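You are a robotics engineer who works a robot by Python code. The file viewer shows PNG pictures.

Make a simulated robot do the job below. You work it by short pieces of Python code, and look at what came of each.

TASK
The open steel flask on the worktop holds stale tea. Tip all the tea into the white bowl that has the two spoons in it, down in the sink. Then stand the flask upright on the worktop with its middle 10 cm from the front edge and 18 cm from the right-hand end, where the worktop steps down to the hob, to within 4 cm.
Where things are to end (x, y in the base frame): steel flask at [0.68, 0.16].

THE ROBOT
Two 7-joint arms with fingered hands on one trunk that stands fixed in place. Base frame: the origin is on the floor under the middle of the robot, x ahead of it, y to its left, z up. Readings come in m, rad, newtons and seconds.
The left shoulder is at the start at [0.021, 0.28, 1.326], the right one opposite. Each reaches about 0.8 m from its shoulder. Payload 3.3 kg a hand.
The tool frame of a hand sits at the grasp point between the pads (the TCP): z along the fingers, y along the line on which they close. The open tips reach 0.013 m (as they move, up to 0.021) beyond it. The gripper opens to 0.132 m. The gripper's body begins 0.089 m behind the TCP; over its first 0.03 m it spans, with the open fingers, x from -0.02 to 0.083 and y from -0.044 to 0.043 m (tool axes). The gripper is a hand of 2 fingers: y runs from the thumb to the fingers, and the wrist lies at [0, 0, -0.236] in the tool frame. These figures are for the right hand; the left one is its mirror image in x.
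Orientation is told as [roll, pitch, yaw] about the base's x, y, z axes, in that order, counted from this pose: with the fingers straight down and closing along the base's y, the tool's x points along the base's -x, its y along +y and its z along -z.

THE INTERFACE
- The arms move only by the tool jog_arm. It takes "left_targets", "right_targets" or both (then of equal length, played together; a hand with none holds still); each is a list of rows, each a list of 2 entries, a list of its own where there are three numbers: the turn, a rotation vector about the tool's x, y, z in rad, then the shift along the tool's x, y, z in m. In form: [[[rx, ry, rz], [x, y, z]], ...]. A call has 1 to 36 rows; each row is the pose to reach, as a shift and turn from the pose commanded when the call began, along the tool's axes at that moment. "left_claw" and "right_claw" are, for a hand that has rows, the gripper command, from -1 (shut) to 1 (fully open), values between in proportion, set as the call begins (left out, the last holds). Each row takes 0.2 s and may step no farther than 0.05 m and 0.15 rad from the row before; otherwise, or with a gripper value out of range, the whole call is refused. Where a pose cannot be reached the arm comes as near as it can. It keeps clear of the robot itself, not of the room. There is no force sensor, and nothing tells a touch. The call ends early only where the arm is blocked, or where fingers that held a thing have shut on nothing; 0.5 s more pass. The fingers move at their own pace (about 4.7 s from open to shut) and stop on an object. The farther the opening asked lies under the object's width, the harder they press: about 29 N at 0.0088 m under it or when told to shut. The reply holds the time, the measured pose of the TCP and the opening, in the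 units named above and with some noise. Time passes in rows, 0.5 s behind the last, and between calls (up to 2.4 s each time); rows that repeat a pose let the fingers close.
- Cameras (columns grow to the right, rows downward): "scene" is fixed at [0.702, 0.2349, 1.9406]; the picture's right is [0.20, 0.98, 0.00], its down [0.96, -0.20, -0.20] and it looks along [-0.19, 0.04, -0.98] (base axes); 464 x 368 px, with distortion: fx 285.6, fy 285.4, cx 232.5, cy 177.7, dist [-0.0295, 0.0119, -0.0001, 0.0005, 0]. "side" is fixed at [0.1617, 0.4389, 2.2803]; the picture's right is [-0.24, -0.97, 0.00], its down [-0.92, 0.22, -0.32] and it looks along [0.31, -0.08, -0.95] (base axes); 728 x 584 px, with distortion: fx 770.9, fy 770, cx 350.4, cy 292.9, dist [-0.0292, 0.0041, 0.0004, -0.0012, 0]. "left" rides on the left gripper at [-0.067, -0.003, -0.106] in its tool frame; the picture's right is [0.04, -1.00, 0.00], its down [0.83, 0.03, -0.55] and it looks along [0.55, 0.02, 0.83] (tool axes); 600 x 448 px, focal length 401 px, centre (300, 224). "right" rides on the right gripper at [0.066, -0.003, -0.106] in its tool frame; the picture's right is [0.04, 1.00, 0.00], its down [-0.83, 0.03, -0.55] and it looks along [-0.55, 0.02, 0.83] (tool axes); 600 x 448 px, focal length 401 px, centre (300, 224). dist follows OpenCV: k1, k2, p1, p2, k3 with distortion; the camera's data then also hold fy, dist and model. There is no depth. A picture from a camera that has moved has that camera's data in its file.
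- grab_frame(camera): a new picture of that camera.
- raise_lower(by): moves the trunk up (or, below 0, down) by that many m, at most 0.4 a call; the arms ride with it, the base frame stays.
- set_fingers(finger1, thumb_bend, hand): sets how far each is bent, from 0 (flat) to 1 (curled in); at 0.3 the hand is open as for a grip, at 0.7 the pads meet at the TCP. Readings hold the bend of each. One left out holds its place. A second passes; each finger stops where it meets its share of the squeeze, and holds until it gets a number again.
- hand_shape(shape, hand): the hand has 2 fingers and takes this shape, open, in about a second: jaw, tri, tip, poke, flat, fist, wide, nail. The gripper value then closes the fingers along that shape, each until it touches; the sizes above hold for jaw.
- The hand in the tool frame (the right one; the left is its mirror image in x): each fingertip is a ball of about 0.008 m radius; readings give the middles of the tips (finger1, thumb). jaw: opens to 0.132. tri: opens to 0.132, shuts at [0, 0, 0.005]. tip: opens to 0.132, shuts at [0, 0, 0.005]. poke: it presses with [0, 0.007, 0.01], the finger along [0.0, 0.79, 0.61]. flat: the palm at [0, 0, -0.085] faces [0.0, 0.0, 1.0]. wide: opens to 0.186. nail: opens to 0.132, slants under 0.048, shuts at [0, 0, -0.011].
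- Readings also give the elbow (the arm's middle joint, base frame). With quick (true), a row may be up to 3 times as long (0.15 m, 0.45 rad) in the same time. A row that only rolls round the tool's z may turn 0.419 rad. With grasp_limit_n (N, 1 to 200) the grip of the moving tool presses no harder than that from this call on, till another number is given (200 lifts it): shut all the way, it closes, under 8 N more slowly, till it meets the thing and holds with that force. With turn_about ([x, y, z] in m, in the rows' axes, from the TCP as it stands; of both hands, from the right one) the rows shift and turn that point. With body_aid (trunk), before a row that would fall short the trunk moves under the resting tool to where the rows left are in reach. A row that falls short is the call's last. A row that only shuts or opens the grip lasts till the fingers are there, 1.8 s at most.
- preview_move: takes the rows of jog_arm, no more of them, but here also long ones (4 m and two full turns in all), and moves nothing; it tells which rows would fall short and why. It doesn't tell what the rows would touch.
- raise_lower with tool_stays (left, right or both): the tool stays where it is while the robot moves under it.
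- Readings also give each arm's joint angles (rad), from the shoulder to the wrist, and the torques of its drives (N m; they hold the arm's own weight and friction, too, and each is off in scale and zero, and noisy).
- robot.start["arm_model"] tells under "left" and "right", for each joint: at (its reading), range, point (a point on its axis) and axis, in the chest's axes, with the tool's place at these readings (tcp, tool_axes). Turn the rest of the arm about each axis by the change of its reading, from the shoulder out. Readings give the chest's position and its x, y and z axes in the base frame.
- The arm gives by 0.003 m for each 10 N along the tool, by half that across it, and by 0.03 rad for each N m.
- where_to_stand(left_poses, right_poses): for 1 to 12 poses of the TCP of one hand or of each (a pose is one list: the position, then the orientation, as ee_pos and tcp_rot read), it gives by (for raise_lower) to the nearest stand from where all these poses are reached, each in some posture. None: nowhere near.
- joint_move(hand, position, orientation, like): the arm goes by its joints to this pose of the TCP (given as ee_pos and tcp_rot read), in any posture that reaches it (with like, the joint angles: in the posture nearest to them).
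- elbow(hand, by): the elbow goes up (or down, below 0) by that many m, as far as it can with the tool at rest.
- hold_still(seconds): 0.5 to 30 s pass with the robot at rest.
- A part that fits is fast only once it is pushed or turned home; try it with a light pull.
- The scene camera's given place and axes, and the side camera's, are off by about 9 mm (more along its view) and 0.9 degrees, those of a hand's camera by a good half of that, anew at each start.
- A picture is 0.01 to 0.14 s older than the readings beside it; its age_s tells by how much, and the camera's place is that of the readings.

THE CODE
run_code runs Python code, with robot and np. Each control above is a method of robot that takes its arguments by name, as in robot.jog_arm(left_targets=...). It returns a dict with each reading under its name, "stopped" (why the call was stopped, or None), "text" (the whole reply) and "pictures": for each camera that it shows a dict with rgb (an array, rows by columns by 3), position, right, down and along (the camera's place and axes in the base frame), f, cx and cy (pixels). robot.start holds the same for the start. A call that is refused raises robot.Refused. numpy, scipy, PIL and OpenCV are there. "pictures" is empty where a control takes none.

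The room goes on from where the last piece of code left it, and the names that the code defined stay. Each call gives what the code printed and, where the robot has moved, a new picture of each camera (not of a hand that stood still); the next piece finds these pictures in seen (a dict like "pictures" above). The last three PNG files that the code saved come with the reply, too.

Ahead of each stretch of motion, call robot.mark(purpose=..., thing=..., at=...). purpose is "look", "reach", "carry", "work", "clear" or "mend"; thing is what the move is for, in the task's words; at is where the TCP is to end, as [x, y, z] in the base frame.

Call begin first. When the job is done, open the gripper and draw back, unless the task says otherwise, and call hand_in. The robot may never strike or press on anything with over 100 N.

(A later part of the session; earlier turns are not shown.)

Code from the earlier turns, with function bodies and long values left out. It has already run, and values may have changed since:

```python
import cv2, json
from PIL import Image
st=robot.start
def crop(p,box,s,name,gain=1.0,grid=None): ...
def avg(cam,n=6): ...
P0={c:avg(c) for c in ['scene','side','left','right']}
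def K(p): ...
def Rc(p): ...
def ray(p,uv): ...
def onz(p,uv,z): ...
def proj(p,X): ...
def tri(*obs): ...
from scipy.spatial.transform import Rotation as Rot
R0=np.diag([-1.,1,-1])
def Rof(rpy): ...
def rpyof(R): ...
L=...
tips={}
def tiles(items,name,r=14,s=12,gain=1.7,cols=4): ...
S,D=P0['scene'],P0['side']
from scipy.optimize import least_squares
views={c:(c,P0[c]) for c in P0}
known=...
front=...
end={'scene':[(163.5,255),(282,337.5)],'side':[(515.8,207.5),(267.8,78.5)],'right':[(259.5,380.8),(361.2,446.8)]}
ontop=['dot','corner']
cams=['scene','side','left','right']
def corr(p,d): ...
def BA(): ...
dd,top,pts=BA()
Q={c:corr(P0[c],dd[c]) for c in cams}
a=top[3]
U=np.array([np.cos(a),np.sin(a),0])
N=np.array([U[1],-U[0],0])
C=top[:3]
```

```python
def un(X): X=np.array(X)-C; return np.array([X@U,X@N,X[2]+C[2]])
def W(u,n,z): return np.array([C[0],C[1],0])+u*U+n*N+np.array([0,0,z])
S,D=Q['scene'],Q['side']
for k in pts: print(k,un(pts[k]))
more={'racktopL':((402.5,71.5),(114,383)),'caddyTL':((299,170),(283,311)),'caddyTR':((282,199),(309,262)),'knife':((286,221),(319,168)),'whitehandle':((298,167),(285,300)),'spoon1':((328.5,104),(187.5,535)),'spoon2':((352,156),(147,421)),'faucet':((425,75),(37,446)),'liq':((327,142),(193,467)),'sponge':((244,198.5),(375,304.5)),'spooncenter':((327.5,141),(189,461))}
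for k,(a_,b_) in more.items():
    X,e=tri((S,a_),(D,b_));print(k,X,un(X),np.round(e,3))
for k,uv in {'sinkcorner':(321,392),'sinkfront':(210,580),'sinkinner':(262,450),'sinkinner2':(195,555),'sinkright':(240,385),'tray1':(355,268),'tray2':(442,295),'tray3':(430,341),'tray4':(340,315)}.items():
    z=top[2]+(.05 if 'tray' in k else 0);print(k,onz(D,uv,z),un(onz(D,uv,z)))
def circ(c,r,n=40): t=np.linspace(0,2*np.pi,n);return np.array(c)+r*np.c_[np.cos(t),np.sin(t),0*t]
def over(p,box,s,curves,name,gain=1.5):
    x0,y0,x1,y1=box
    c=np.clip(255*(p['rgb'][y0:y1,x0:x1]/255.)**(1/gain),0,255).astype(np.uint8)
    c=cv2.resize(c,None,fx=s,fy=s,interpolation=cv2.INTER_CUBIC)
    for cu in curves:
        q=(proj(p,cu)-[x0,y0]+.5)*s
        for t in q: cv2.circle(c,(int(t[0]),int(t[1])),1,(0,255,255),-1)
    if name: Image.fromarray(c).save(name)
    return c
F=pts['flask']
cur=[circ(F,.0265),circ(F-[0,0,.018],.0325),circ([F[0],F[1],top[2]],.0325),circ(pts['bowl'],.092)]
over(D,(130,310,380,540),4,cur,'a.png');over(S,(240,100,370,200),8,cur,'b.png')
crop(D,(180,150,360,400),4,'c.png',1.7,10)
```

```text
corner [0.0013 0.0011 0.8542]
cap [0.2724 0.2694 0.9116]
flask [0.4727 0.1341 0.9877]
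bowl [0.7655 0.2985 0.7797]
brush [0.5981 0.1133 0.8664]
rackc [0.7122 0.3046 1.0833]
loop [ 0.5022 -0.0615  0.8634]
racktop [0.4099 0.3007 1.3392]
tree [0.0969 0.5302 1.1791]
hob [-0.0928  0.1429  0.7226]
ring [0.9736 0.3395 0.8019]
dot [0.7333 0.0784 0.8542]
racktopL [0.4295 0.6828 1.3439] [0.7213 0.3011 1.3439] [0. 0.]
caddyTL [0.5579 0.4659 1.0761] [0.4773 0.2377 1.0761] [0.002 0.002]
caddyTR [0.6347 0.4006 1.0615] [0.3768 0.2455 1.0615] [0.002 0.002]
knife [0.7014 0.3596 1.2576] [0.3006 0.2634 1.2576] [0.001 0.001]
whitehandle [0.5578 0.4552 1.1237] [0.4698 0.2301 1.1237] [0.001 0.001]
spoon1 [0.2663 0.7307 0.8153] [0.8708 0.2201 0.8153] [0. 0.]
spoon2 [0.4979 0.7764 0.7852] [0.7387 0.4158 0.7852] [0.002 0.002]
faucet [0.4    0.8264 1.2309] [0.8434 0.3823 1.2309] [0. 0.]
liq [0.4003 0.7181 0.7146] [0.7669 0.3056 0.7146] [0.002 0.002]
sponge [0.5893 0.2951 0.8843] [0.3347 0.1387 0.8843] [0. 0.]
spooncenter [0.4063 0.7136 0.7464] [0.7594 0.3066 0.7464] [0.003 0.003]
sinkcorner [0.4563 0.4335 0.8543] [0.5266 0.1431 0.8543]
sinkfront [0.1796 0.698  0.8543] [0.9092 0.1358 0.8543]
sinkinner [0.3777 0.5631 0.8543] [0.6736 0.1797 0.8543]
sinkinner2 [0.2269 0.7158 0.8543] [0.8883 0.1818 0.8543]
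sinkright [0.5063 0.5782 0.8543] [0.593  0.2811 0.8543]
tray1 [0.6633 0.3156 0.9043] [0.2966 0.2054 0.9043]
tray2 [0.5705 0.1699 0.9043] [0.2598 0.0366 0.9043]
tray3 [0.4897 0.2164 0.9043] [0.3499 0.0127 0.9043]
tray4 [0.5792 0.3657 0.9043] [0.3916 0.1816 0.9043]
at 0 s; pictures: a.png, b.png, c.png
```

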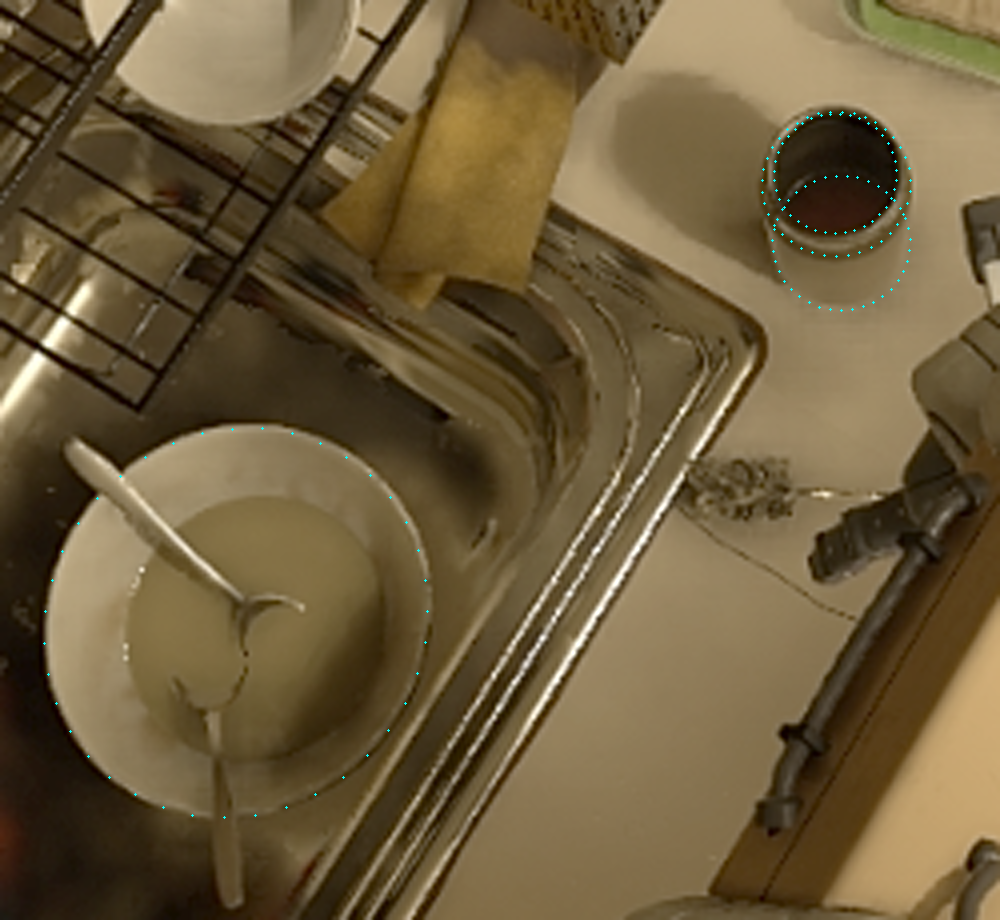

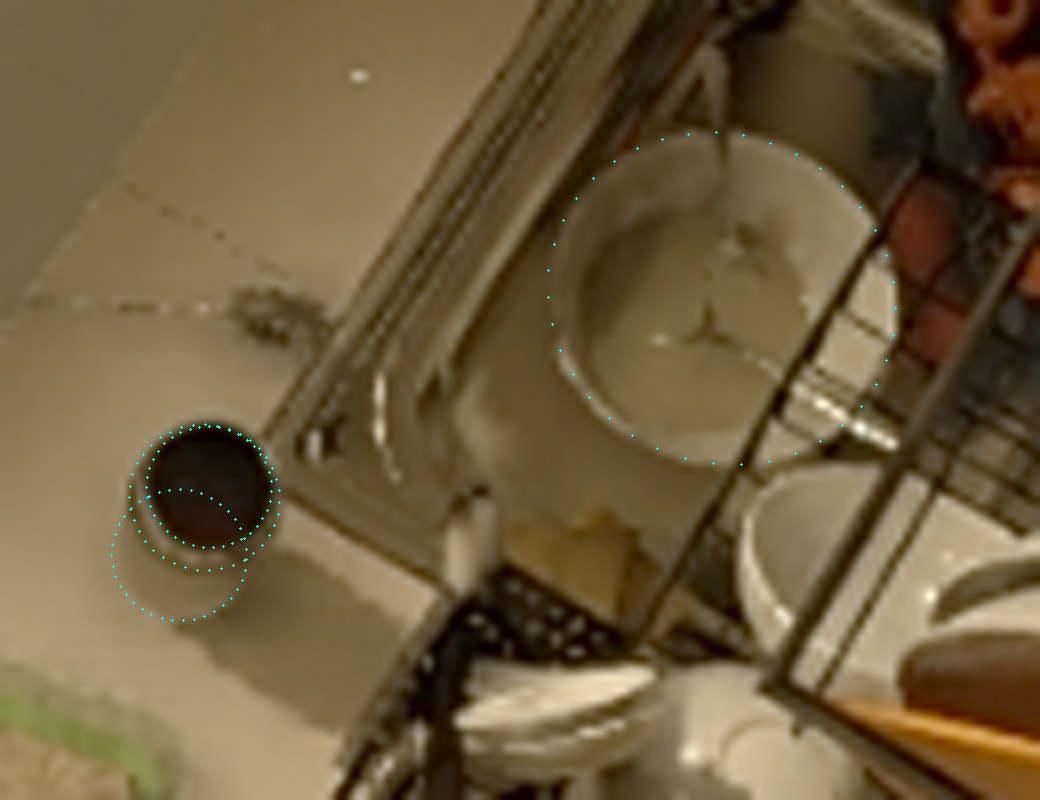

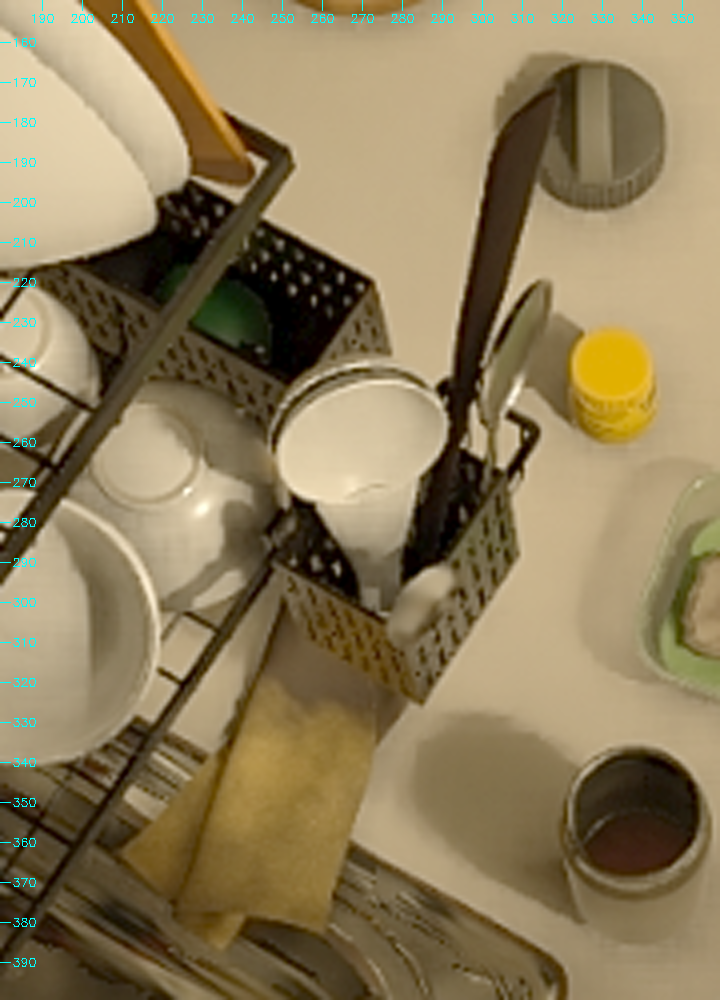

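```python
AM=st['arm_model']['left'];q0=np.array(AM['at']);rng=np.array(AM['range'])
chestP=np.array(st['chest position']);chestR=np.array(st['chest axes']).T
def fk(q,dz=0,full=False):
    R=np.eye(3);t=np.zeros(3);ps=[]
    for i in range(7):
        p=np.array(AM['point'][i]);ax=np.array(AM['axis'][i]);ax/=np.linalg.norm(ax)
        ps.append(R@p+t)
        Ri=cv2.Rodrigues(ax*(q[i]-q0[i]))[0]
        t=t+R@(p-Ri@p);R=R@Ri
    o=chestP+[0,0,dz]
    P=chestR@(R@np.array(AM['tcp'])+t)+o;RR=chestR@R@np.array(AM['tool_axes']).T
    if full: return P,RR,np.array([chestR@p+o for p in ps])
    return P,RR
print(fk(q0,full=True))
def ik(P,R,qs,dz=0,w=0.003):
    def r(q):
        p,RR=fk(q,dz);return np.r_[p-P,0.3*Rot.from_matrix(RR@R.T).as_rotvec(),w*(q-qs)]
    s=least_squares(r,np.clip(qs,rng[:,0]+.031,rng[:,1]-.031),bounds=(rng[:,0]+.03,rng[:,1]-.03),max_nfev=60)
    return s.x,np.linalg.norm(s.fun[:6])
def Rg(yaw,pit):
    y_,p_=np.radians([yaw,pit]);z=np.array([np.cos(y_)*np.cos(p_),np.sin(y_)*np.cos(p_),-np.sin(p_)]);y=np.array([-np.sin(y_),np.cos(y_),0]);return np.c_[np.cross(y,z),y,z]
G=np.array([F[0],F[1],0.925]);GO=np.array([.677,.16,.925])
for pit in [15,25,35]:
    for yaw in [0,15,30,45]:
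        print('pick',pit,yaw,robot.where_to_stand(left_poses=[list(G)+list(rpyof(Rg(yaw,pit)))])['text'][:150],*ik(G,Rg(yaw,pit),q0))
    for yaw in [-25,-10,5]:
        print('place',pit,yaw,robot.where_to_stand(left_poses=[list(GO)+list(rpyof(Rg(yaw,pit)))])['text'][:150],*ik(GO,Rg(yaw,pit),q0))
```

```text
(array([0.305 , 0.3558, 1.1474]), array([[-1.0001, -0.0002,  0.0018],
       [-0.0001,  1.    ,  0.0013],
       [-0.0018,  0.0013, -1.0001]]), array([[0.0209, 0.2138, 1.3243],
       [0.0209, 0.2798, 1.3244],
       [0.0483, 0.3422, 1.379 ],
       [0.1384, 0.4766, 1.5062],
       [0.2723, 0.3412, 1.4451],
       [0.3046, 0.3555, 1.3837],
       [0.3047, 0.3555, 1.3287]]))
pick 15 0 by: 0.0 [-1.1219  2.21   -0.0443  2.0068  0.6956 -0.6506 -2.8894] 0.13368730620683186
pick 15 15 by: 0.0 [-1.1219  2.5356  0.0498  2.0968  0.2026 -1.1178 -2.149 ] 0.1339126526093261
pick 15 30 by: 0.0 [-1.1219  2.5356  0.1027  2.122  -0.0845 -1.2096 -1.8056] 0.14561279843295707
pick 15 45 by: -0.1 [-1.1219  2.5356  0.1881  2.0736 -0.4517 -1.1228 -1.4066] 0.17712785325101152
place 15 -25 by: -0.3 [-1.1219  2.5356  0.367   1.79    0.3028 -0.3872 -2.6523] 0.2202360005216922
place 15 -10 by: -0.2 [-1.1219  2.5356  0.4223  1.8469  0.1746 -0.569  -2.4997] 0.22737164911529148
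place 15 5 by: -0.3 [-1.1219  2.5356  0.4794  1.892   0.0163 -0.7203 -2.3113] 0.24321900246781006
pick 25 0 by: 0.0 [-1.1219  2.3721 -0.0451  1.9988  0.5268 -0.7165 -2.6311] 0.10184624157280088
pick 25 15 by: 0.0 [-1.1219  2.5356  0.0524  2.0699  0.1358 -1.002  -2.0899] 0.10396539143104297
pick 25 30 by: 0.0 [-1.1219  2.5356  0.1518  2.0822 -0.2171 -1.0554 -1.6948] 0.12015462197725894
pick 25 45 by: 0.0 [-1.1219  2.5356  0.2931  2.0351 -0.6244 -0.9316 -1.2807] 0.15040635180584425
place 25 -25 by: -0.3 [-1.1219  2.5356  0.4112  1.7695  0.1831 -0.3247 -2.6095] 0.20452538794027175
place 25 -10 by: -0.2 [-1.1219  2.5356  0.4612  1.8222  0.062  -0.4881 -2.4363] 0.2123686486044056
place 25 5 by: -0.3 [-1.1219  2.5356  0.5141  1.8619 -0.0859 -0.6172 -2.2334] 0.2289127033772748
pick 35 0 by: 0.0 [-1.1219  2.4727 -0.0312  1.9712  0.3573 -0.6805 -2.4237] 0.07314069852968093
pick 35 15 by: 0.0 [-1.1219  2.5356  0.086   2.0264  0.0202 -0.8609 -2.0053] 0.07827911855698289
pick 35 30 by: 0.0 [-1.1219  2.5356  0.217   2.0315 -0.3417 -0.8786 -1.6098] 0.09699274932477543
pick 35 45 by: 0.0 [-1.1219  2.5356  0.3531  1.9959 -0.6775 -0.766  -1.2495] 0.12464980117750772
place 35 -25 by: -0.3 [-1.1219  2.5356  0.4589  1.7446  0.0622 -0.2509 -2.573 ] 0.1950877284557151
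place 35 -10 by: -0.3 [-1.1219  2.5356  0.5033  1.7917 -0.0481 -0.3929 -2.3817] 0.2032508490064709
place 35 5 by: -0.3 [-1.1219  2.5356  0.552   1.8259 -0.1819 -0.5005 -2.1676] 0.21953940503069902
at 0 s; pictures: scene, side
```

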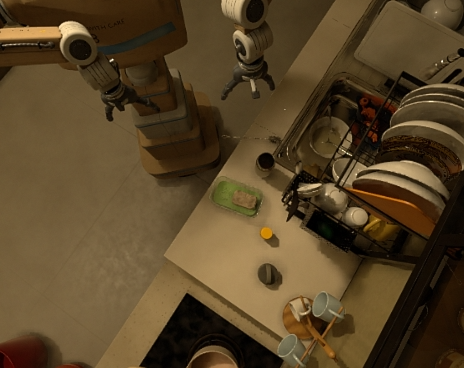

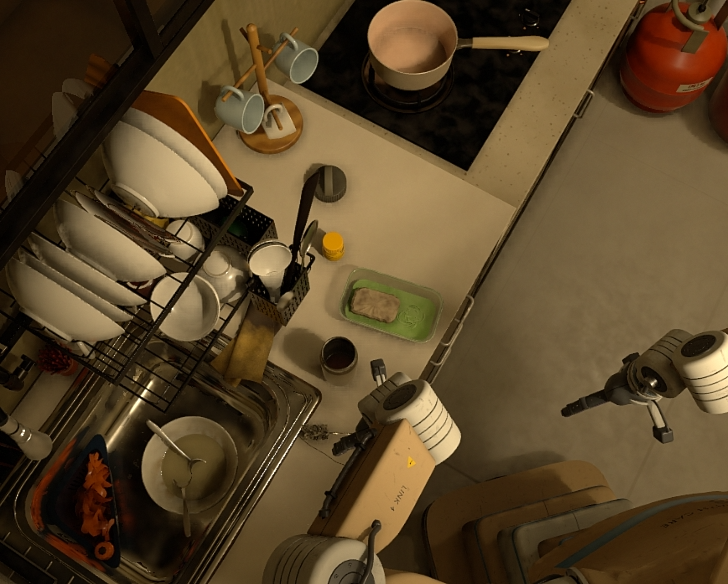

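```python
APt=np.array(AM['point']);AX=np.array(AM['axis']);AX/=np.linalg.norm(AX,axis=1)[:,None];TA=Rot.from_matrix(np.array(AM['tool_axes']).T).as_matrix();TC=np.array(AM['tcp']);chestR=Rot.from_matrix(chestR).as_matrix()
def fkj(q,dz=0):
    R=chestR.copy();t=chestP+[0,0,dz];ps=np.zeros((7,3));ax=np.zeros((7,3))
    for i in range(7):
        ps[i]=R@APt[i]+t;ax[i]=R@AX[i]
        R=R@cv2.Rodrigues(AX[i]*(q[i]-q0[i]))[0];t=ps[i]-R@APt[i]
    P=R@TC+t
    return P,R@TA,ps,np.vstack([np.cross(ax,P-ps).T,.3*ax.T])
lo,hi=rng[:,0]+.04,rng[:,1]-.04
def ik(P,R,q,dz=0,it=40):
    q=np.clip(np.array(q,float),lo,hi)
    for k in range(it):
        p,RR,ps,J=fkj(q,dz);e=np.r_[P-p,.3*cv2.Rodrigues(R@RR.T)[0][:,0]]
        if np.linalg.norm(e)<2e-4: break
        d=J.T@np.linalg.solve(J@J.T+1e-4*np.eye(6),e)
        m=((q<=lo+1e-6)&(d<0))|((q>=hi-1e-6)&(d>0))
        if m.any(): J=J*(~m);d=J.T@np.linalg.solve(J@J.T+1e-4*np.eye(6),e)
        q=np.clip(q+d*min(1,.5/np.abs(d).max()),lo,hi)
    return q,np.linalg.norm(e)
rs=np.random.RandomState(0)
def sols(P,R,dz,n=20):
    out=[]
    for i in range(n):
        q,e=ik(P,R,rs.uniform(lo,hi),dz)
        if e<1e-3: out.append(q)
    return out
def marg(q): return np.min(np.r_[q-rng[:,0],rng[:,1]-q])
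def best(P,R,dz):
    s=sols(P,R,dz)
    if not s: return '-'
    q=max(s,key=marg);return '%d m%.2f %s elb %s'%(len(s),marg(q),np.round(q,2),np.round(fkj(q,dz)[2][3],2))
ZT=top[2];H=F[2]-ZT
def pourpose(yaw,pit,tilt,pdir,lip,hg=.07):
    d=np.array([np.cos(np.radians(pdir)),np.sin(np.radians(pdir)),0]);T=Rot.from_rotvec(np.cross([0,0,1],d)*np.radians(tilt)).as_matrix()
    return lip-T@(d*.028+[0,0,H-hg]),T@Rg(yaw,pit)
B=pts['bowl']
for dz in [-.1,-.2,-.3]:
  for pit in [15,30]:
    print('dz',dz,'pit',pit)
    for yaw in [10,35]: print(' pick',yaw,best(G,Rg(yaw,pit),dz))
    for yaw in [-10,10]: print(' place',yaw,best(GO,Rg(yaw,pit),dz))
    for sg in [1,-1]:
        for tilt in [60,120]: print(' pour',sg,tilt,best(*pourpose(45,pit,tilt,45+90*sg,np.r_[B[:2],.85]),dz))
```

```text
dz -0.1 pit 15
 pick 10 8 m0.51 [-0.09  0.69 -0.43  2.    0.56 -0.61  2.06] elb [0.02 0.46 0.99]
 pick 35 7 m0.34 [ 0.04 -0.07 -0.23  1.86  0.95 -0.43  1.25] elb [0.06 0.25 0.94]
 place -10 14 m0.56 [ 0.62  0.16 -0.65  1.16  0.17 -0.4   2.04] elb [0.21 0.31 1.  ]
 place 10 11 m0.47 [ 0.88  0.07 -1.32  0.9   0.65 -0.79  2.49] elb [0.25 0.27 1.04]
 pour 1 60 10 m0.63 [ 0.07  0.91 -0.8   1.09  0.83 -0.26 -2.37] elb [0.05 0.5  1.03]
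 pour 1 120 10 m0.80 [-0.12  0.65 -0.05  1.14  0.66  0.22 -1.76] elb [0.02 0.45 0.99]
 pour -1 60 10 m0.86 [-0.07  0.45  0.28  1.14  0.57 -0.11  1.1 ] elb [0.03 0.41 0.96]
 pour -1 120 6 m0.57 [-0.01  0.5   0.04  1.08  0.9   0.01  0.16] elb [0.05 0.42 0.97]
dz -0.1 pit 30
 pick 10 12 m0.42 [ 0.    0.76 -0.25  2.09 -0.02 -1.    2.45] elb [0.05 0.47 1.01]
 pick 35 6 m0.11 [ 0.21 -0.29  0.    1.95  1.05 -0.71  0.79] elb [0.11 0.2  0.96]
 place -10 9 m0.60 [ 0.76  0.2  -0.65  1.18 -0.13 -0.74  2.25] elb [0.24 0.32 1.03]
 place 10 14 m0.40 [ 0.83  0.   -0.85  1.    0.45 -0.92  2.16] elb [0.25 0.26 1.04]
 pour 1 60 11 m0.52 [ 0.23  0.29  1.21  1.07 -0.85 -0.24  2.48] elb [0.09 0.39 0.96]
 pour 1 120 6 m0.74 [ 0.    0.61  0.15  0.78  0.37  0.79 -1.84] elb [0.05 0.45 0.99]
 pour -1 60 10 m0.60 [ 0.06  0.57 -0.05  1.11  0.86 -0.55  1.15] elb [0.06 0.43 0.98]
 pour -1 120 9 m0.57 [ 0.37  0.17  0.75  0.84  0.55  0.62 -0.39] elb [0.14 0.35 0.97]
dz -0.2 pit 15
 pick 10 8 m0.25 [ 0.15  1.01 -0.63  2.27  0.65 -0.98  2.22] elb [0.07 0.52 0.96]
 pick 35 8 m0.21 [ 0.22 -0.19 -0.2   2.13  1.16 -0.6   0.74] elb [0.11 0.22 0.85]
 place -10 9 m0.64 [ 0.71  0.23 -0.63  1.43  0.05 -0.72  2.12] elb [0.23 0.33 0.92]
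 place 10 15 m0.52 [ 1.62  0.13 -2.05  1.24 -0.62 -1.05 -2.09] elb [0.31 0.29 1.12]
 pour 1 60 13 m0.42 [ 0.33  0.02  1.24  1.59 -0.65 -0.43  2.47] elb [0.12 0.31 0.85]
 pour 1 120 11 m0.89 [-0.26  0.56  0.42  1.62  0.26 -0.03 -2.04] elb [-0.02  0.44  0.89]
 pour -1 60 9 m0.84 [-0.26  0.62  0.28  1.57  0.63 -0.5   1.1 ] elb [-0.01  0.46  0.89]
 pour -1 120 9 m0.61 [-0.16  0.6   0.16  1.56  0.86 -0.3  -0.05] elb [0.01 0.45 0.89]
dz -0.2 pit 30
 pick 10 13 m0.26 [ 1.06  1.21 -1.05  2.26 -1.02 -1.02 -2.38] elb [0.14 0.54 1.07]
 pick 35 8 m0.21 [ 0.81  0.9  -1.05  2.17  0.3  -1.8   2.78] elb [0.18 0.49 0.99]
 place -10 11 m0.48 [ 0.8   0.08 -0.36  1.36 -0.26 -1.04  2.08] elb [0.25 0.29 0.94]
 place 10 10 m0.44 [ 1.43  0.21 -1.43  1.14 -0.79 -1.01 -2.56] elb [0.31 0.31 1.09]
 pour 1 60 13 m0.82 [-0.33  1.44 -0.49  1.54  0.6  -0.27 -2.07] elb [0.03 0.57 1.07]
 pour 1 120 13 m0.90 [-0.26  0.65  0.45  1.36  0.14  0.41 -1.94] elb [-0.01  0.47  0.9 ]
 pour -1 60 11 m0.68 [ 0.32  1.38 -1.05  1.59  0.46 -1.32  2.24] elb [0.06 0.56 1.05]
 pour -1 120 5 m0.38 [ 0.97 -0.03  2.05  1.33 -0.87  0.07 -1.56] elb [0.25 0.3  0.95]
dz -0.3 pit 15
 pick 10 12 m0.11 [ 0.39  0.13 -0.03  2.4   0.96 -1.44  0.78] elb [0.15 0.32 0.77]
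 pick 35 2 m0.06 [-1.08  2.49  0.47  2.27  1.2  -1.95  2.86] elb [0.24 0.45 1.11]
 place -10 11 m0.36 [ 1.04  0.4  -0.81  1.54 -0.28 -0.91  2.65] elb [0.27 0.37 0.9 ]
 place 10 16 m0.64 [ 1.63  0.25 -1.61  1.34 -0.8  -1.13 -2.36] elb [0.31 0.32 1.04]
 pour 1 60 10 m0.67 [-0.21  1.65 -0.62  1.85  0.78 -0.77 -2.13] elb [0.04 0.57 1.03]
 pour 1 120 13 m0.64 [-0.12  0.49  0.74  1.87 -0.14 -0.34 -2.12] elb [0.01 0.43 0.78]
 pour -1 60 14 m0.68 [ 0.36  1.69 -1.24  1.83  0.75 -1.14  2.15] elb [0.03 0.57 1.04]
 pour -1 120 9 m0.64 [-0.01  0.43  0.55  1.87  0.5  -0.49 -0.42] elb [0.04 0.41 0.76]
dz -0.3 pit 30
 pick 10 12 m0.17 [ 0.56  0.06  0.25  2.32  0.07 -1.83  1.39] elb [0.2  0.3  0.79]
code8:19: RuntimeWarning: divide by zero encountered in scalar divide
  q=np.clip(q+d*min(1,.5/np.abs(d).max()),lo,hi)
 pick 35 -
 place -10 16 m0.41 [ 2.03  0.31 -2.16  1.37 -0.58 -0.33 -2.23] elb [0.28 0.35 1.14]
 place 10 13 m0.45 [ 1.95  0.06 -2.    1.12 -1.01 -0.48 -1.93] elb [0.3  0.27 1.12]
 pour 1 60 12 m0.74 [ 0.29  1.79 -1.09  1.78  0.52 -0.37 -1.87] elb [0.02 0.57 1.06]
 pour 1 120 10 m0.87 [-0.12  0.53  0.88  1.65 -0.41  0.09 -2.1 ] elb [0.01 0.45 0.78]
 pour -1 60 11 m0.63 [ 0.41  0.23  0.66  1.79  0.8  -0.74 -0.07] elb [0.15 0.36 0.78]
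 pour -1 120 14 m0.62 [ 0.26  0.22  0.55  1.69  0.66 -0.14 -0.7 ] elb [0.12 0.36 0.76]
at 0 s; pictures: none, as the robot has not moved
```

```python
PIT=25;HG=.075
G=np.array([F[0],F[1],ZT+HG])
def sweep(qa,qb,dz=0,n=21):
    out=[]
    for s in np.linspace(0,1,n):
        P,R,ps,J=fkj(qa+(qb-qa)*s,dz);out.append((P,R,ps))
    return out
for yaw,back in [(15,.10),(10,.12)]:
    R=Rg(yaw,PIT);Pp=G-back*R[:,2]+[0,0,.1];print(yaw,back,Pp)
    ss=sorted(sols(Pp,R,0,40),key=lambda q:q[1])
    for q in ss:
        sw=sweep(q0,q);Ps=np.array([s[0] for s in sw]);d=(Pp-Ps[0])/np.linalg.norm(Pp-Ps[0])
        t=np.clip((Ps-Ps[0])@d,0,np.linalg.norm(Pp-Ps[0]));dev=np.linalg.norm(Ps-Ps[0]-t[:,None]*d,axis=1).max()
        print(np.round(q,2),'dev %.2f zmin %.2f nmax %.2f'%(dev,Ps[:,2].min(),max(un(p)[1] for p in Ps)),np.round(sw[-1][2][3],2))
rim=[(356,268),(380,272),(410,280.5),(435,288),(442,298),(440,315),(433,335),(424,341),(400,335),(370,326.5),(345,317),(339.5,307),(343,290),(349,275)]
ims=[over(Q['right'],(420,250,600,420),4,[[onz(D,uv,z) for uv in rim]],None) for z in (.90,.915)]
Image.fromarray(np.hstack(ims)).save('a.png')
def rows_from(Pc,Rc_,poses):
    return [[list(map(float,Rot.from_matrix(Rc_.T@R).as_rotvec())),list(map(float,Rc_.T@(P-Pc)))] for P,R in poses]
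Pc=np.array(st['left_ee_pos']);Rcur=Rof(st['left_tcp_rot'])
R=Rg(15,PIT)
print(robot.preview_move(left_targets=rows_from(Pc,Rcur,[(G-.1*R[:,2]+[0,0,.1],R),(G+[0,0,.1],R)]))['text'])
```

```text
15 0.1 [0.4006 0.3657 1.0715]
10 0.12 [0.381  0.3703 1.08  ]
left hand would fall short: row 1, 2 (row 1: joint 2, 4 at its end (1 is at the shoulder); short by 0.068 m and 0.681 rad; another posture of the arm reaches the last pose; with body_aid the robot looks for a place from which the rows are in reach)
left fingertips at the last pose, as now bent (base frame): [[0.473, 0.46, 1.029], [0.511, 0.316, 1.028]]
at 0 s; pictures: scene, side, a.png
```

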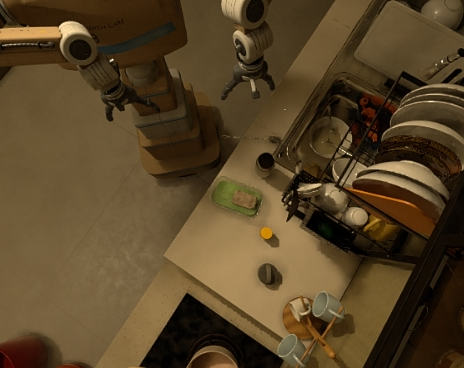

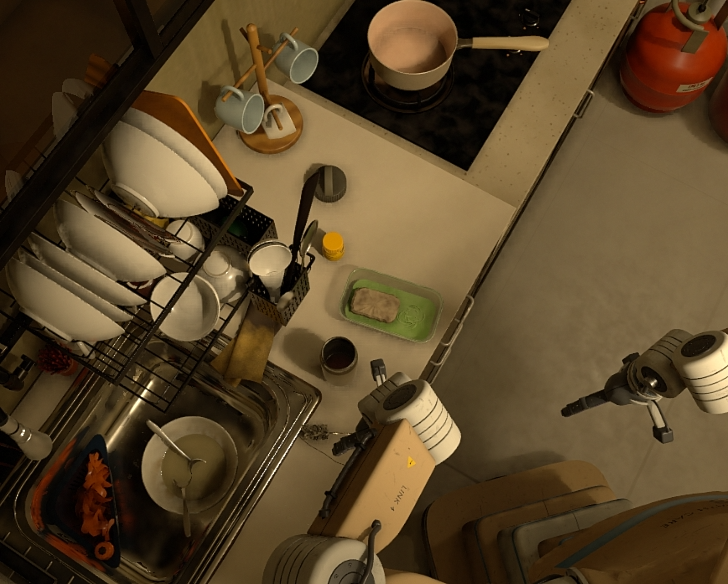

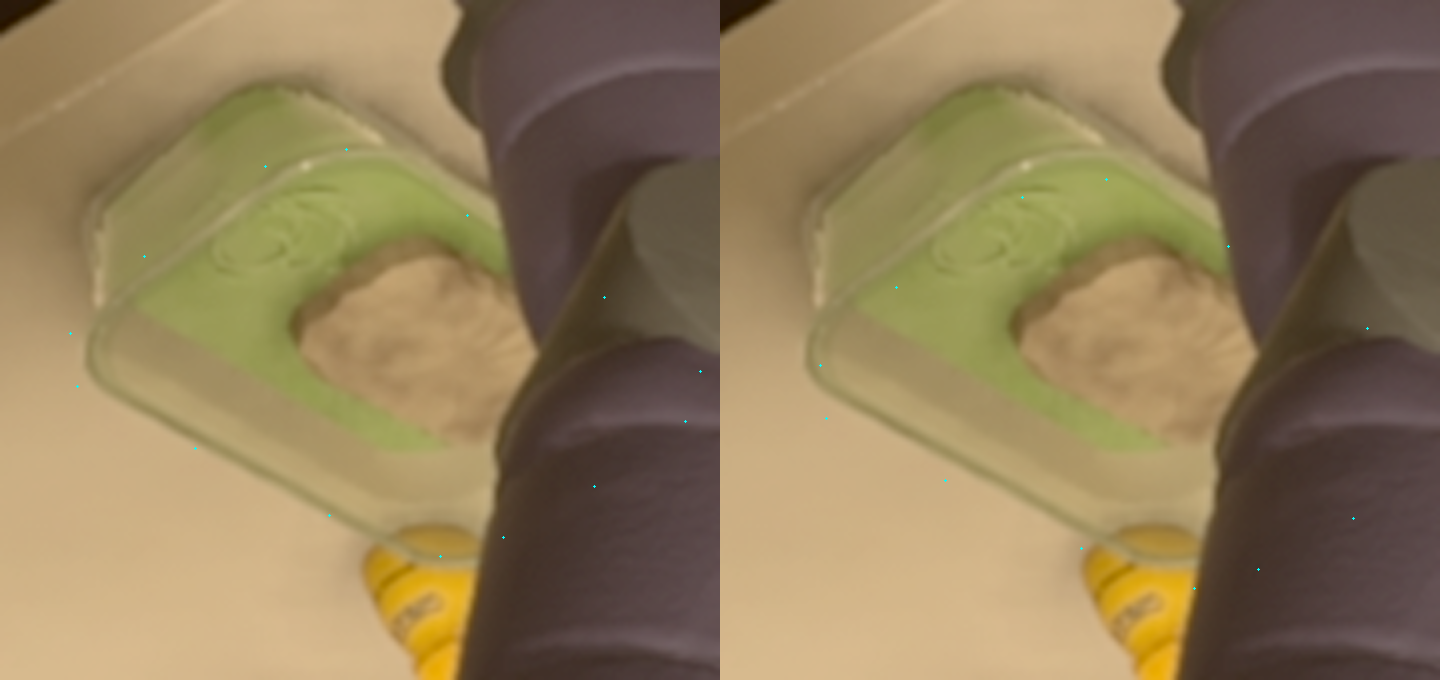

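```python
import warnings;warnings.filterwarnings('ignore')
def rep(Pp,R,dz=0,n=30,mx=6):
    ss=sorted(sols(Pp,R,dz,n),key=lambda q:q[1])
    for q in ss[::max(1,len(ss)//mx)]:
        sw=sweep(q0,q,dz);Ps=np.array([s[0] for s in sw]);d=(Pp-Ps[0])/np.linalg.norm(Pp-Ps[0])
        t=np.clip((Ps-Ps[0])@d,0,np.linalg.norm(Pp-Ps[0]));dev=np.linalg.norm(Ps-Ps[0]-t[:,None]*d,axis=1).max()
        print('  ',np.round(q,2),'dev %.2f zmin %.2f nmax %.2f'%(dev,Ps[:,2].min(),max(un(p)[1] for p in Ps)),np.round(sw[-1][2][3],2))
for yaw,pit,back,up in [(15,25,.10,0),(15,25,.10,.05),(-10,25,.1,.05),(-30,25,.1,.05),(-10,45,.1,.05),(-30,45,.1,.05),(0,5,.1,.12)]:
    R=Rg(yaw,pit);Pp=G-back*R[:,2]+[0,0,up];print(yaw,pit,back,Pp);rep(Pp,R)
for dz in [0,-.05]:
    print(dz,best(GO,Rg(0,25),dz),best(GO,Rg(0,15),dz))
```

```text
15 25 0.1 [0.4006 0.3657 0.9715]
   [-0.34 -0.35  0.39  2.19 -0.16 -0.63  1.42] dev 0.11 zmin 0.97 nmax 0.11 [-0.05  0.19  1.05]
   [-0.35 -0.31  0.35  2.19 -0.12 -0.63  1.43] dev 0.11 zmin 0.97 nmax 0.11 [-0.05  0.2   1.05]
   [ 1.42 -0.23  2.51  2.14  1.31 -1.77 -2.08] dev 0.74 zmin 0.91 nmax 0.07 [0.3  0.23 1.26]
   [ 1.43 -0.22  2.53  2.14  1.28 -1.77 -2.07] dev 0.74 zmin 0.91 nmax 0.07 [0.3  0.23 1.26]
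   [-0.2   0.69 -0.72  2.16  1.03 -0.72  1.81] dev 0.13 zmin 0.97 nmax 0.11 [-0.01  0.45  1.09]
   [-0.08  0.77 -0.91  2.15  1.16 -0.75  1.84] dev 0.13 zmin 0.97 nmax 0.11 [0.02 0.47 1.1 ]
   [ 0.19  0.88 -1.32  2.13  1.41 -0.81  1.91] dev 0.14 zmin 0.97 nmax 0.12 [0.07 0.49 1.12]
   [ 2.93  2.47  2.46  2.16  1.   -0.72  1.8 ] dev 0.79 zmin 0.82 nmax 0.06 [-0.01  0.45  1.09]
15 25 0.1 [0.4006 0.3657 1.0215]
   [-0.3  -0.36  0.38  2.35 -0.16 -0.83  1.41] dev 0.11 zmin 1.02 nmax 0.10 [-0.04  0.19  1.05]
   [ 1.62 -0.28  2.53  2.34  1.04 -1.7  -1.82] dev 0.73 zmin 0.95 nmax 0.07 [0.31 0.21 1.32]
   [-0.28  0.51 -0.45  2.35  0.92 -0.85  1.54] dev 0.14 zmin 1.02 nmax 0.10 [-0.03  0.41  1.07]
   [ 0.03  0.8  -0.99  2.34  1.41 -0.87  1.58] dev 0.16 zmin 1.02 nmax 0.11 [0.04 0.47 1.11]
   [ 1.53  0.86 -2.35  2.35 -0.9  -1.69 -1.61] dev 0.17 zmin 0.95 nmax 0.09 [0.23 0.49 1.3 ]
   [ 0.98  0.99 -1.58  2.34 -1.43 -1.72 -1.56] dev 0.21 zmin 0.97 nmax 0.11 [0.17 0.51 1.22]
   [ 0.98  0.99 -1.58  2.34 -1.43 -1.72 -1.56] dev 0.21 zmin 0.97 nmax 0.11 [0.17 0.51 1.22]
-10 25 0.1 [0.3989 0.4049 1.0215]
   [-0.08  0.11  0.96  2.13 -1.41 -0.49  2.25] dev 0.09 zmin 1.02 nmax 0.11 [0.01 0.33 1.04]
   [-0.14  0.16  0.89  2.14 -1.31 -0.47  2.27] dev 0.08 zmin 1.02 nmax 0.11 [-0.    0.35  1.04]
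   [-0.15  0.16  0.89  2.14 -1.3  -0.47  2.27] dev 0.08 zmin 1.02 nmax 0.11 [-0.    0.35  1.04]
   [-0.52  0.61  0.46  2.17 -0.58 -0.36  2.42] dev 0.05 zmin 1.02 nmax 0.08 [-0.07  0.46  1.11]
   [ 1.43  1.52 -2.51  2.17  0.69 -0.37  2.71] dev 0.06 zmin 1.02 nmax 0.09 [0.05 0.57 1.3 ]
   [ 1.3   1.53 -2.36  2.17  0.68 -0.37  2.71] dev 0.05 zmin 1.02 nmax 0.09 [0.05 0.57 1.3 ]
   [-0.16  1.53 -0.86  2.17  0.61 -0.36  2.69] dev 0.05 zmin 1.02 nmax 0.08 [0.03 0.57 1.29]
   [ 2.77  1.62  2.51  2.17  0.59 -0.36  2.69] dev 0.79 zmin 0.84 nmax 0.08 [0.03 0.57 1.29]
-30 25 0.1 [0.4096 0.4345 1.0215]
   [-0.07  0.57  0.79  1.67 -1.41 -0.08  2.12] dev 0.10 zmin 1.02 nmax 0.13 [0.02 0.45 1.09]
   [-0.09  0.58  0.77  1.68 -1.39 -0.06  2.13] dev 0.10 zmin 1.02 nmax 0.13 [0.02 0.46 1.09]
   [-0.12  0.61  0.74  1.69 -1.33 -0.03  2.15] dev 0.09 zmin 1.02 nmax 0.13 [0.01 0.46 1.1 ]
   [-0.48  0.97  0.43  1.79 -0.67  0.21  2.4 ] dev 0.05 zmin 1.02 nmax 0.11 [-0.03  0.53  1.18]
   [2.88 1.53 2.5  1.81 0.39 0.26 2.84] dev 0.79 zmin 0.83 nmax 0.11 [0.04 0.57 1.31]
   [-0.14  1.6  -0.76  1.81  0.38  0.26  2.84] dev 0.04 zmin 1.02 nmax 0.11 [0.04 0.57 1.31]
   [ 1.71  1.61 -2.53  1.82  0.29  0.27  2.8 ] dev 0.09 zmin 1.02 nmax 0.11 [0.03 0.57 1.3 ]
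   [ 2.93  2.45 -2.49  1.72 -1.17  0.05  2.2 ] dev 0.35 zmin 1.01 nmax 0.12 [-0.    0.48  1.11]
-10 45 0.1 [0.4185 0.4015 1.05  ]
   [ 0.56 -0.35  0.95  2.23  0.14 -1.92  0.32] dev 0.40 zmin 1.05 nmax 0.26 [0.18 0.2  1.09]
   [ 0.28  0.03  0.4   2.21  0.98 -1.97  0.15] dev 0.37 zmin 1.05 nmax 0.27 [0.13 0.3  1.05]
   [ 0.28  0.03  0.4   2.21  0.98 -1.97  0.15] dev 0.37 zmin 1.05 nmax 0.27 [0.13 0.3  1.05]
   [ 1.98  0.14  2.25  2.19  1.37 -0.57 -2.54] dev 0.76 zmin 0.95 nmax 0.09 [0.29 0.34 1.42]
   [ 2.22  1.53 -2.53  2.23 -0.53 -0.46 -2.91] dev 0.13 zmin 1.05 nmax 0.09 [0.06 0.57 1.32]
   [ 1.91  1.54 -2.2   2.23 -0.55 -0.46 -2.91] dev 0.13 zmin 1.05 nmax 0.10 [0.06 0.57 1.32]
   [ 1.77  1.54 -2.06  2.23 -0.56 -0.46 -2.91] dev 0.12 zmin 1.05 nmax 0.10 [0.06 0.57 1.32]
   [-0.68  2.35 -0.34  2.23  0.39 -0.45 -2.72] dev 0.06 zmin 1.05 nmax 0.09 [0.17 0.49 1.46]
   [-0.77  2.53 -0.46  2.22  0.62 -0.47 -2.67] dev 0.07 zmin 1.04 nmax 0.09 [0.2  0.46 1.47]
-30 45 0.1 [0.4269 0.4245 1.05  ]
   [ 1.98  0.36  2.23  1.83  1.4  -0.19 -2.66] dev 0.78 zmin 0.93 nmax 0.12 [0.27 0.4  1.41]
   [ 0.08  1.03  0.32  1.84 -1.32 -0.16  2.7 ] dev 0.07 zmin 1.05 nmax 0.12 [0.06 0.53 1.18]
   [ 1.05  1.57 -1.3   1.93 -0.56  0.06  2.95] dev 0.09 zmin 1.05 nmax 0.12 [0.05 0.57 1.32]
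   [ 2.28  1.57 -2.53  1.93 -0.56  0.06  2.95] dev 0.13 zmin 1.05 nmax 0.12 [0.05 0.57 1.32]
   [-0.68  2.28 -0.43  1.93  0.5   0.07 -2.95] dev 0.06 zmin 1.05 nmax 0.12 [0.15 0.51 1.45]
   [-0.8   2.44 -0.54  1.91  0.76  0.03 -2.86] dev 0.07 zmin 1.04 nmax 0.12 [0.19 0.48 1.45]
0 5 0.1 [0.3885 0.3892 1.058 ]
   [ 0.01 -0.36  1.27  2.18 -1.34 -0.26  1.8 ] dev 0.12 zmin 1.06 nmax 0.11 [0.03 0.2  1.04]
   [-0.31 -0.18  0.83  2.21 -0.86 -0.19  1.87] dev 0.07 zmin 1.06 nmax 0.07 [-0.05  0.25  1.04]
   [-0.39 -0.1   0.72  2.21 -0.72 -0.18  1.89] dev 0.07 zmin 1.06 nmax 0.07 [-0.07  0.27  1.05]
   [-0.56  0.16  0.42  2.22 -0.31 -0.15  1.96] dev 0.08 zmin 1.06 nmax 0.06 [-0.11  0.34  1.07]
   [-0.65  0.43  0.18  2.22  0.07 -0.14  2.02] dev 0.09 zmin 1.06 nmax 0.06 [-0.12  0.41  1.1 ]
   [-0.66  0.75 -0.12  2.22  0.5  -0.16  2.09] dev 0.11 zmin 1.06 nmax 0.06 [-0.09  0.48  1.14]
   [-0.24  1.17 -0.94  2.19  1.13 -0.23  2.19] dev 0.10 zmin 1.06 nmax 0.06 [0.   0.54 1.19]
0 13 m0.40 [ 0.77  0.   -0.98  0.63  0.32 -0.39  2.39] elb [0.23 0.26 1.13] 10 m0.18 [ 0.74 -0.22 -0.27  0.33  0.33  0.18  1.75] elb [0.23 0.21 1.13]
-0.05 12 m0.43 [ 0.68  0.02 -0.71  0.95  0.32 -0.56  2.06] elb [0.22 0.27 1.06] 11 m0.37 [ 0.63 -0.03 -0.69  0.83  0.45 -0.26  2.  ] elb [0.21 0.25 1.05]
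at 0 s; pictures: none, as the robot has not moved
```

```python
DEEP=.006
# spheres (tool frame) for hand
def handsph(w=.065):
    s=[]
    for sg in (1,-1):
        for z,yy,r in [(.01,w/2+.009,.011),(-.02,w/2+.016,.016),(-.05,max(.045,w/2),.02),(-.085,.035,.024)]: s.append([0,sg*yy,z,r])
    for z in (-.12,-.16,-.2,-.24,-.29): s.append([0,0,z,.048])
    s+= [[-.067,0,-.106,.025],[-.045,0,-.12,.02]]
    return np.array(s)
Ra=Rg(0,PIT).T@np.array([0,0,1.])
def flasksph(): return np.array([np.r_[np.array([0,0,-DEEP])+Ra*(h-HG)+.0325*(np.cos(t)*np.array([0,1,0])+np.sin(t)*np.cross(Ra,[0,1,0])),0] for h in np.linspace(0,H,6) for t in np.linspace(0,6.28,12)])
boxes={'front':(0,1.5,0,.18,0,.86),'right':(0,.6,0,.6,0,.86),'left':(1.03,1.5,0,.6,0,.88),'caddy':(.36,.49,.215,.31,.96,1.26),'rack':(.4,.725,.295,.6,1.06,1.4),'tray':(.255,.395,.005,.21,0,.91),'cloth':(.47,.61,.22,.36,0,.89),'tap':(.81,.88,.35,.6,1.18,1.3),'pill':(.25,.295,.245,.295,0,.92)}
Bu=un(B)
ptsE={'bowl':np.array([un(p) for p in circ(B,.092)]),'spoon1':np.linspace([.8,.28,.755],[.875,.218,.82],10),'spoon2':np.linspace([.76,.31,.75],[.738,.42,.79],10)}
def clear(P,R,sph):
    X=P+sph[:,:3]@R.T;Y=np.c_[(X-C)@U,(X-C)@N,X[:,2]];o={}
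    for k,b in boxes.items():
        b=np.array(b).reshape(3,2);o[k]=(np.linalg.norm(Y-np.clip(Y,b[:,0],b[:,1]),axis=1)-sph[:,3]).min()
    for k,p in ptsE.items(): o[k]=(np.linalg.norm(Y[:,None]-p[None],axis=2)-sph[:,3:4]).min()
    k=min(o,key=o.get);return round(float(o[k]),3),k
def pourpose(yaw,tilt,pdir,lip):
    d=np.array([np.cos(np.radians(pdir)),np.sin(np.radians(pdir)),0]);T=Rot.from_rotvec(np.cross([0,0,1],d)*np.radians(tilt)).as_matrix()
    R=T@Rg(yaw,PIT);return lip-T@(d*.028+[0,0,H-HG])+DEEP*R[:,2],R
mid=rng.mean(1);span=rng[:,1]-rng[:,0]
def follow(poses,q,dz,k=.0):
    out=[]
    for P,R in poses:
        if k:
            J=fkj(q,dz)[3];n=np.linalg.svd(J)[2][-1];g=-((q-mid)/span*2)**3/span;q=q+np.clip(k*n@g,-.1,.1)*n
        q,e=ik(P,R,q,dz);out.append((q,e))
    return out
def lipz(t): return np.interp(t,[0,30,50,65,90,120],[1.02,.975,.925,.89,.855,.84])
qs=np.array([-.1,.5,-.1,1.5,.8,-.5,1.6])
for dz in [0,-.06]:
  for yaw in [30,45,60]:
    for phi in [0,20,40]:
        pdir=yaw-90+phi;d=np.array([np.cos(np.radians(pdir)),np.sin(np.radians(pdir))])
        ps=[pourpose(yaw,t,pdir,np.r_[B[:2]-.02*d,lipz(t)]) for t in range(0,121,5)]
        o=follow(ps,qs,dz,1.)
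        print(dz,yaw,phi,'err %.3f marg %.2f'%(max(e for q,e in o),min(marg(q) for q,e in o)),min(clear(P,R,handsph()) for P,R in ps),min(clear(P,R,flasksph()) for P,R in ps),np.round(o[13][0],2),np.round(o[-1][0],2))
```

```text
0 30 0 err 0.048 marg 0.17 (-0.048, 'front') (0.064, 'bowl') [0.14 0.58 0.09 0.57 0.49 0.16 1.27] [ 0.2   0.29  0.84  0.63  0.19  0.79 -0.26]
0 30 20 err 0.004 marg 0.11 (-0.006, 'front') (0.054, 'spoon1') [-0.07  0.72 -0.04  1.12  0.45 -0.66  1.34] [ 0.64  0.57 -1.68  0.27 -0.   -1.14  1.95]
0 30 40 err 0.045 marg 0.17 (0.022, 'front') (0.02, 'spoon1') [-0.01  0.85  0.04  1.25 -0.17 -1.13  1.79] [ 0.72  0.68 -1.02  0.58 -0.01 -1.56  1.39]
0 45 0 err 0.039 marg 0.17 (-0.048, 'front') (0.063, 'spoon1') [ 0.22  0.51 -0.09  0.57  0.79 -0.14  1.33] [ 0.33  0.19  1.15  0.63  0.01  0.82 -0.7 ]
0 45 20 err 0.028 marg 0.17 (-0.006, 'front') (0.026, 'spoon1') [ 0.1   0.7  -0.3   1.05  0.71 -0.96  1.38] [ 0.67  0.67 -1.43  0.58 -0.01 -1.49  1.79]
0 45 40 err 0.084 marg 0.22 (0.001, 'caddy') (0.0, 'front') [ 0.15  0.77 -0.08  1.19  0.07 -1.37  1.75] [ 0.77  0.67 -0.91  0.58 -0.   -1.78  1.39]
0 60 0 err 0.047 marg 0.08 (-0.048, 'front') (0.034, 'spoon1') [ 0.49  0.44 -0.64  0.14  0.87 -0.56  1.78] [ 0.62  0.7  -1.82  0.63  0.   -1.58  2.2 ]
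0 60 20 err 0.123 marg 0.17 (-0.005, 'cloth') (0.006, 'front') [ 0.35  0.59 -0.46  0.79  0.93 -1.12  1.34] [ 0.71  0.64 -1.25  0.58 -0.   -1.7   1.69]
0 60 40 err 0.119 marg 0.04 (-0.009, 'caddy') (0.0, 'front') [ 0.39  0.66 -0.27  0.94  0.55 -1.5   1.52] [ 0.81  0.67 -0.78  0.58  0.01 -1.97  1.43]
-0.06 30 0 err 0.000 marg 0.18 (-0.048, 'front') (0.064, 'bowl') [-0.11  0.63  0.21  1.08  0.45 -0.15  1.19] [ 0.39  0.48  0.56  0.22  0.38  0.91 -0.06]
-0.06 30 20 err 0.000 marg 0.39 (-0.006, 'front') (0.054, 'spoon1') [-0.21  0.84  0.06  1.4   0.38 -0.87  1.38] [ 0.44  0.66 -1.05  0.58  1.02 -1.01  0.73]
-0.06 30 40 err 0.005 marg 0.08 (0.022, 'front') (0.02, 'spoon1') [-0.05  0.9   0.24  1.42 -0.51 -1.27  1.96] [ 0.91  0.51 -1.06  0.12  0.   -1.36  1.28]
-0.06 45 0 err 0.000 marg 0.21 (-0.048, 'front') (0.063, 'spoon1') [-0.01  0.62 -0.06  1.08  0.83 -0.45  1.2 ] [ 0.49  0.37  0.77  0.25  0.52  0.91 -0.23]
-0.06 45 20 err 0.000 marg 0.48 (-0.006, 'front') (0.026, 'spoon1') [-0.    0.94 -0.35  1.36  0.6  -1.23  1.56] [ 0.66  0.65 -1.35  0.51  0.46 -1.44  1.28]
-0.06 45 40 err 0.058 marg 0.08 (0.001, 'caddy') (0.0, 'front') [ 0.11  0.82  0.11  1.39 -0.27 -1.54  1.92] [ 0.99  0.51 -0.99  0.12 -0.01 -1.59  1.32]
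-0.06 60 0 err 0.002 marg 0.05 (-0.048, 'front') (0.034, 'spoon1') [ 0.22  0.57 -0.31  0.89  1.13 -0.68  1.17] [ 0.65  0.53 -1.83  0.2  -0.   -1.34  2.16]
-0.06 60 20 err 0.024 marg 0.21 (-0.005, 'cloth') (0.006, 'front') [ 0.29  0.89 -0.67  1.2   0.79 -1.51  1.57] [ 0.77  0.67 -1.25  0.57 -0.   -1.71  1.61]
-0.06 60 40 err 0.087 marg 0.04 (-0.009, 'caddy') (0.0, 'front') [ 0.33  0.79 -0.24  1.21  0.44 -1.72  1.58] [ 0.88  0.69 -0.81  0.57  0.01 -1.97  1.35]
at 0 s; pictures: none, as the robot has not moved
```

```python
def lipz(t): return np.interp(t,[0,30,50,65,90,130],[1.02,.98,.935,.895,.855,.84])
for dz in [-.07,-.11]:
  for yaw in [5,15,25]:
    for phi in [25,35,45]:
        pdir=yaw-90+phi;d=np.array([np.cos(np.radians(pdir)),np.sin(np.radians(pdir))])
        ps=[pourpose(yaw,t,pdir,np.r_[B[:2]-.015*d,lipz(t)]) for t in range(0,131,5)]
        o=follow(ps,qs,dz,1.)
        print(dz,yaw,phi,'err %.3f marg %.2f'%(max(e for q,e in o),min(marg(q) for q,e in o)),min(clear(P,R,handsph()) for P,R in ps),min(clear(P,R,flasksph()) for P,R in ps),np.round(o[0][0],2),np.round(o[13][0],2),np.round(o[-1][0],2))
```

```text
-0.07 5 25 err 0.000 marg 0.41 (-0.006, 'front') (0.064, 'rack') [-0.49  1.17  0.48  1.   -0.45  0.47  2.54] [-0.35  0.95  0.35  1.32 -0.16 -0.47  1.47] [ 0.2   0.71 -0.65  0.84  1.06 -0.55  0.3 ]
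-0.07 5 35 err 0.000 marg 0.45 (0.01, 'front') (0.065, 'rack') [-0.56  1.15  0.55  1.06 -0.44  0.45  2.55] [-0.33  1.06  0.34  1.37 -0.41 -0.67  1.71] [ 0.6   0.92 -1.41  0.96  0.64 -1.37  0.87]
-0.07 5 45 err 0.000 marg 0.44 (0.029, 'front') (0.057, 'spoon1') [-0.62  1.13  0.6   1.11 -0.43  0.43  2.56] [-0.17  1.18  0.21  1.32 -0.76 -0.74  2.04] [ 0.78  0.8  -1.2   0.75 -0.2  -1.51  1.33]
-0.07 15 25 err 0.000 marg 0.37 (-0.006, 'front') (0.065, 'rack') [-0.6   1.02  0.67  1.29 -0.42  0.14  2.6 ] [-0.32  0.9   0.31  1.43 -0.04 -0.72  1.47] [ 0.4   0.72 -1.05  0.69  1.09 -0.93  0.47]
-0.07 15 35 err 0.000 marg 0.39 (0.011, 'front') (0.057, 'spoon1') [-0.65  1.01  0.7   1.33 -0.4   0.12  2.61] [-0.27  1.    0.31  1.45 -0.39 -0.91  1.78] [ 0.71  0.86 -1.38  0.87  0.19 -1.51  1.21]
-0.07 15 45 err 0.003 marg 0.14 (0.012, 'cloth') (0.04, 'spoon1') [-0.69  0.99  0.72  1.38 -0.39  0.11  2.62] [-0.06  1.08  0.24  1.36 -0.86 -0.98  2.15] [ 0.9   0.52 -1.16  0.18 -0.   -1.37  1.12]
-0.07 25 25 err 0.000 marg 0.37 (-0.006, 'front') (0.058, 'spoon1') [-0.59  0.91  0.71  1.49 -0.36 -0.16  2.63] [-0.27  0.92  0.16  1.48  0.11 -0.95  1.54] [ 0.61  0.77 -1.47  0.71  0.77 -1.38  0.9 ]
-0.07 25 35 err 0.000 marg 0.36 (0.014, 'cloth') (0.038, 'spoon1') [-0.63  0.9   0.72  1.53 -0.35 -0.18  2.64] [-0.18  0.96  0.24  1.48 -0.38 -1.13  1.87] [ 0.8   0.69 -1.29  0.55 -0.08 -1.51  1.38]
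-0.07 25 45 err 0.035 marg 0.27 (0.001, 'caddy') (0.022, 'spoon1') [-0.66  0.89  0.72  1.57 -0.33 -0.19  2.65] [ 0.06  0.95  0.29  1.36 -0.92 -1.24  2.19] [ 0.85  0.69 -1.06  0.57 -0.01 -1.73  1.12]
-0.11 5 25 err 0.000 marg 0.36 (-0.006, 'front') (0.064, 'rack') [-0.65  1.19  0.72  1.11 -0.54  0.41  2.58] [-0.41  0.96  0.52  1.43 -0.3  -0.55  1.49] [ 0.13  0.84 -0.64  1.09  1.11 -0.69  0.19]
-0.11 5 35 err 0.000 marg 0.42 (0.01, 'front') (0.065, 'rack') [-0.71  1.17  0.77  1.15 -0.53  0.4   2.59] [-0.39  1.09  0.49  1.46 -0.57 -0.72  1.79] [ 0.74  1.08 -1.54  1.21  0.48 -1.5   1.  ]
-0.11 5 45 err 0.000 marg 0.39 (0.029, 'front') (0.057, 'spoon1') [-0.76  1.15  0.81  1.2  -0.52  0.38  2.59] [-0.23  1.28  0.28  1.39 -0.9  -0.71  2.2 ] [ 0.8   0.91 -1.1   0.95 -0.42 -1.62  1.43]
-0.11 15 25 err 0.000 marg 0.28 (-0.006, 'front') (0.065, 'rack') [-0.68  1.04  0.84  1.37 -0.52  0.08  2.64] [-0.38  0.93  0.45  1.54 -0.18 -0.8   1.53] [ 0.47  0.91 -1.28  0.97  1.19 -1.18  0.43]
-0.11 15 35 err 0.000 marg 0.34 (0.011, 'front') (0.057, 'spoon1') [-0.72  1.03  0.86  1.42 -0.5   0.07  2.66] [-0.3   1.06  0.44  1.53 -0.61 -0.96  1.93] [ 0.77  0.99 -1.34  1.1  -0.08 -1.61  1.37]
-0.11 15 45 err 0.000 marg 0.33 (0.012, 'cloth') (0.04, 'spoon1') [-0.76  1.01  0.88  1.46 -0.49  0.06  2.67] [-0.02  1.23  0.17  1.4  -1.08 -0.91  2.42] [ 0.92  0.74 -1.1   0.61 -0.45 -1.61  1.44]
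-0.11 25 25 err 0.000 marg 0.31 (-0.006, 'front') (0.058, 'spoon1') [-0.64  0.93  0.85  1.58 -0.48 -0.22  2.69] [-0.35  0.98  0.3   1.6  -0.07 -1.03  1.66] [ 0.79  0.98 -1.69  1.08  0.53 -1.59  1.12]
-0.11 25 35 err 0.000 marg 0.29 (0.014, 'cloth') (0.038, 'spoon1') [-0.68  0.92  0.86  1.62 -0.46 -0.23  2.71] [-0.16  1.01  0.36  1.55 -0.68 -1.19  2.05] [ 0.83  0.84 -1.21  0.84 -0.31 -1.66  1.5 ]
-0.11 25 45 err 0.014 marg 0.13 (0.001, 'caddy') (0.022, 'spoon1') [-0.71  0.91  0.87  1.66 -0.45 -0.25  2.73] [ 0.21  1.13  0.1   1.35 -1.3  -1.13  2.62] [ 0.92  0.67 -1.07  0.5  -0.   -1.71  1.06]
at 0 s; pictures: none, as the robot has not moved
```

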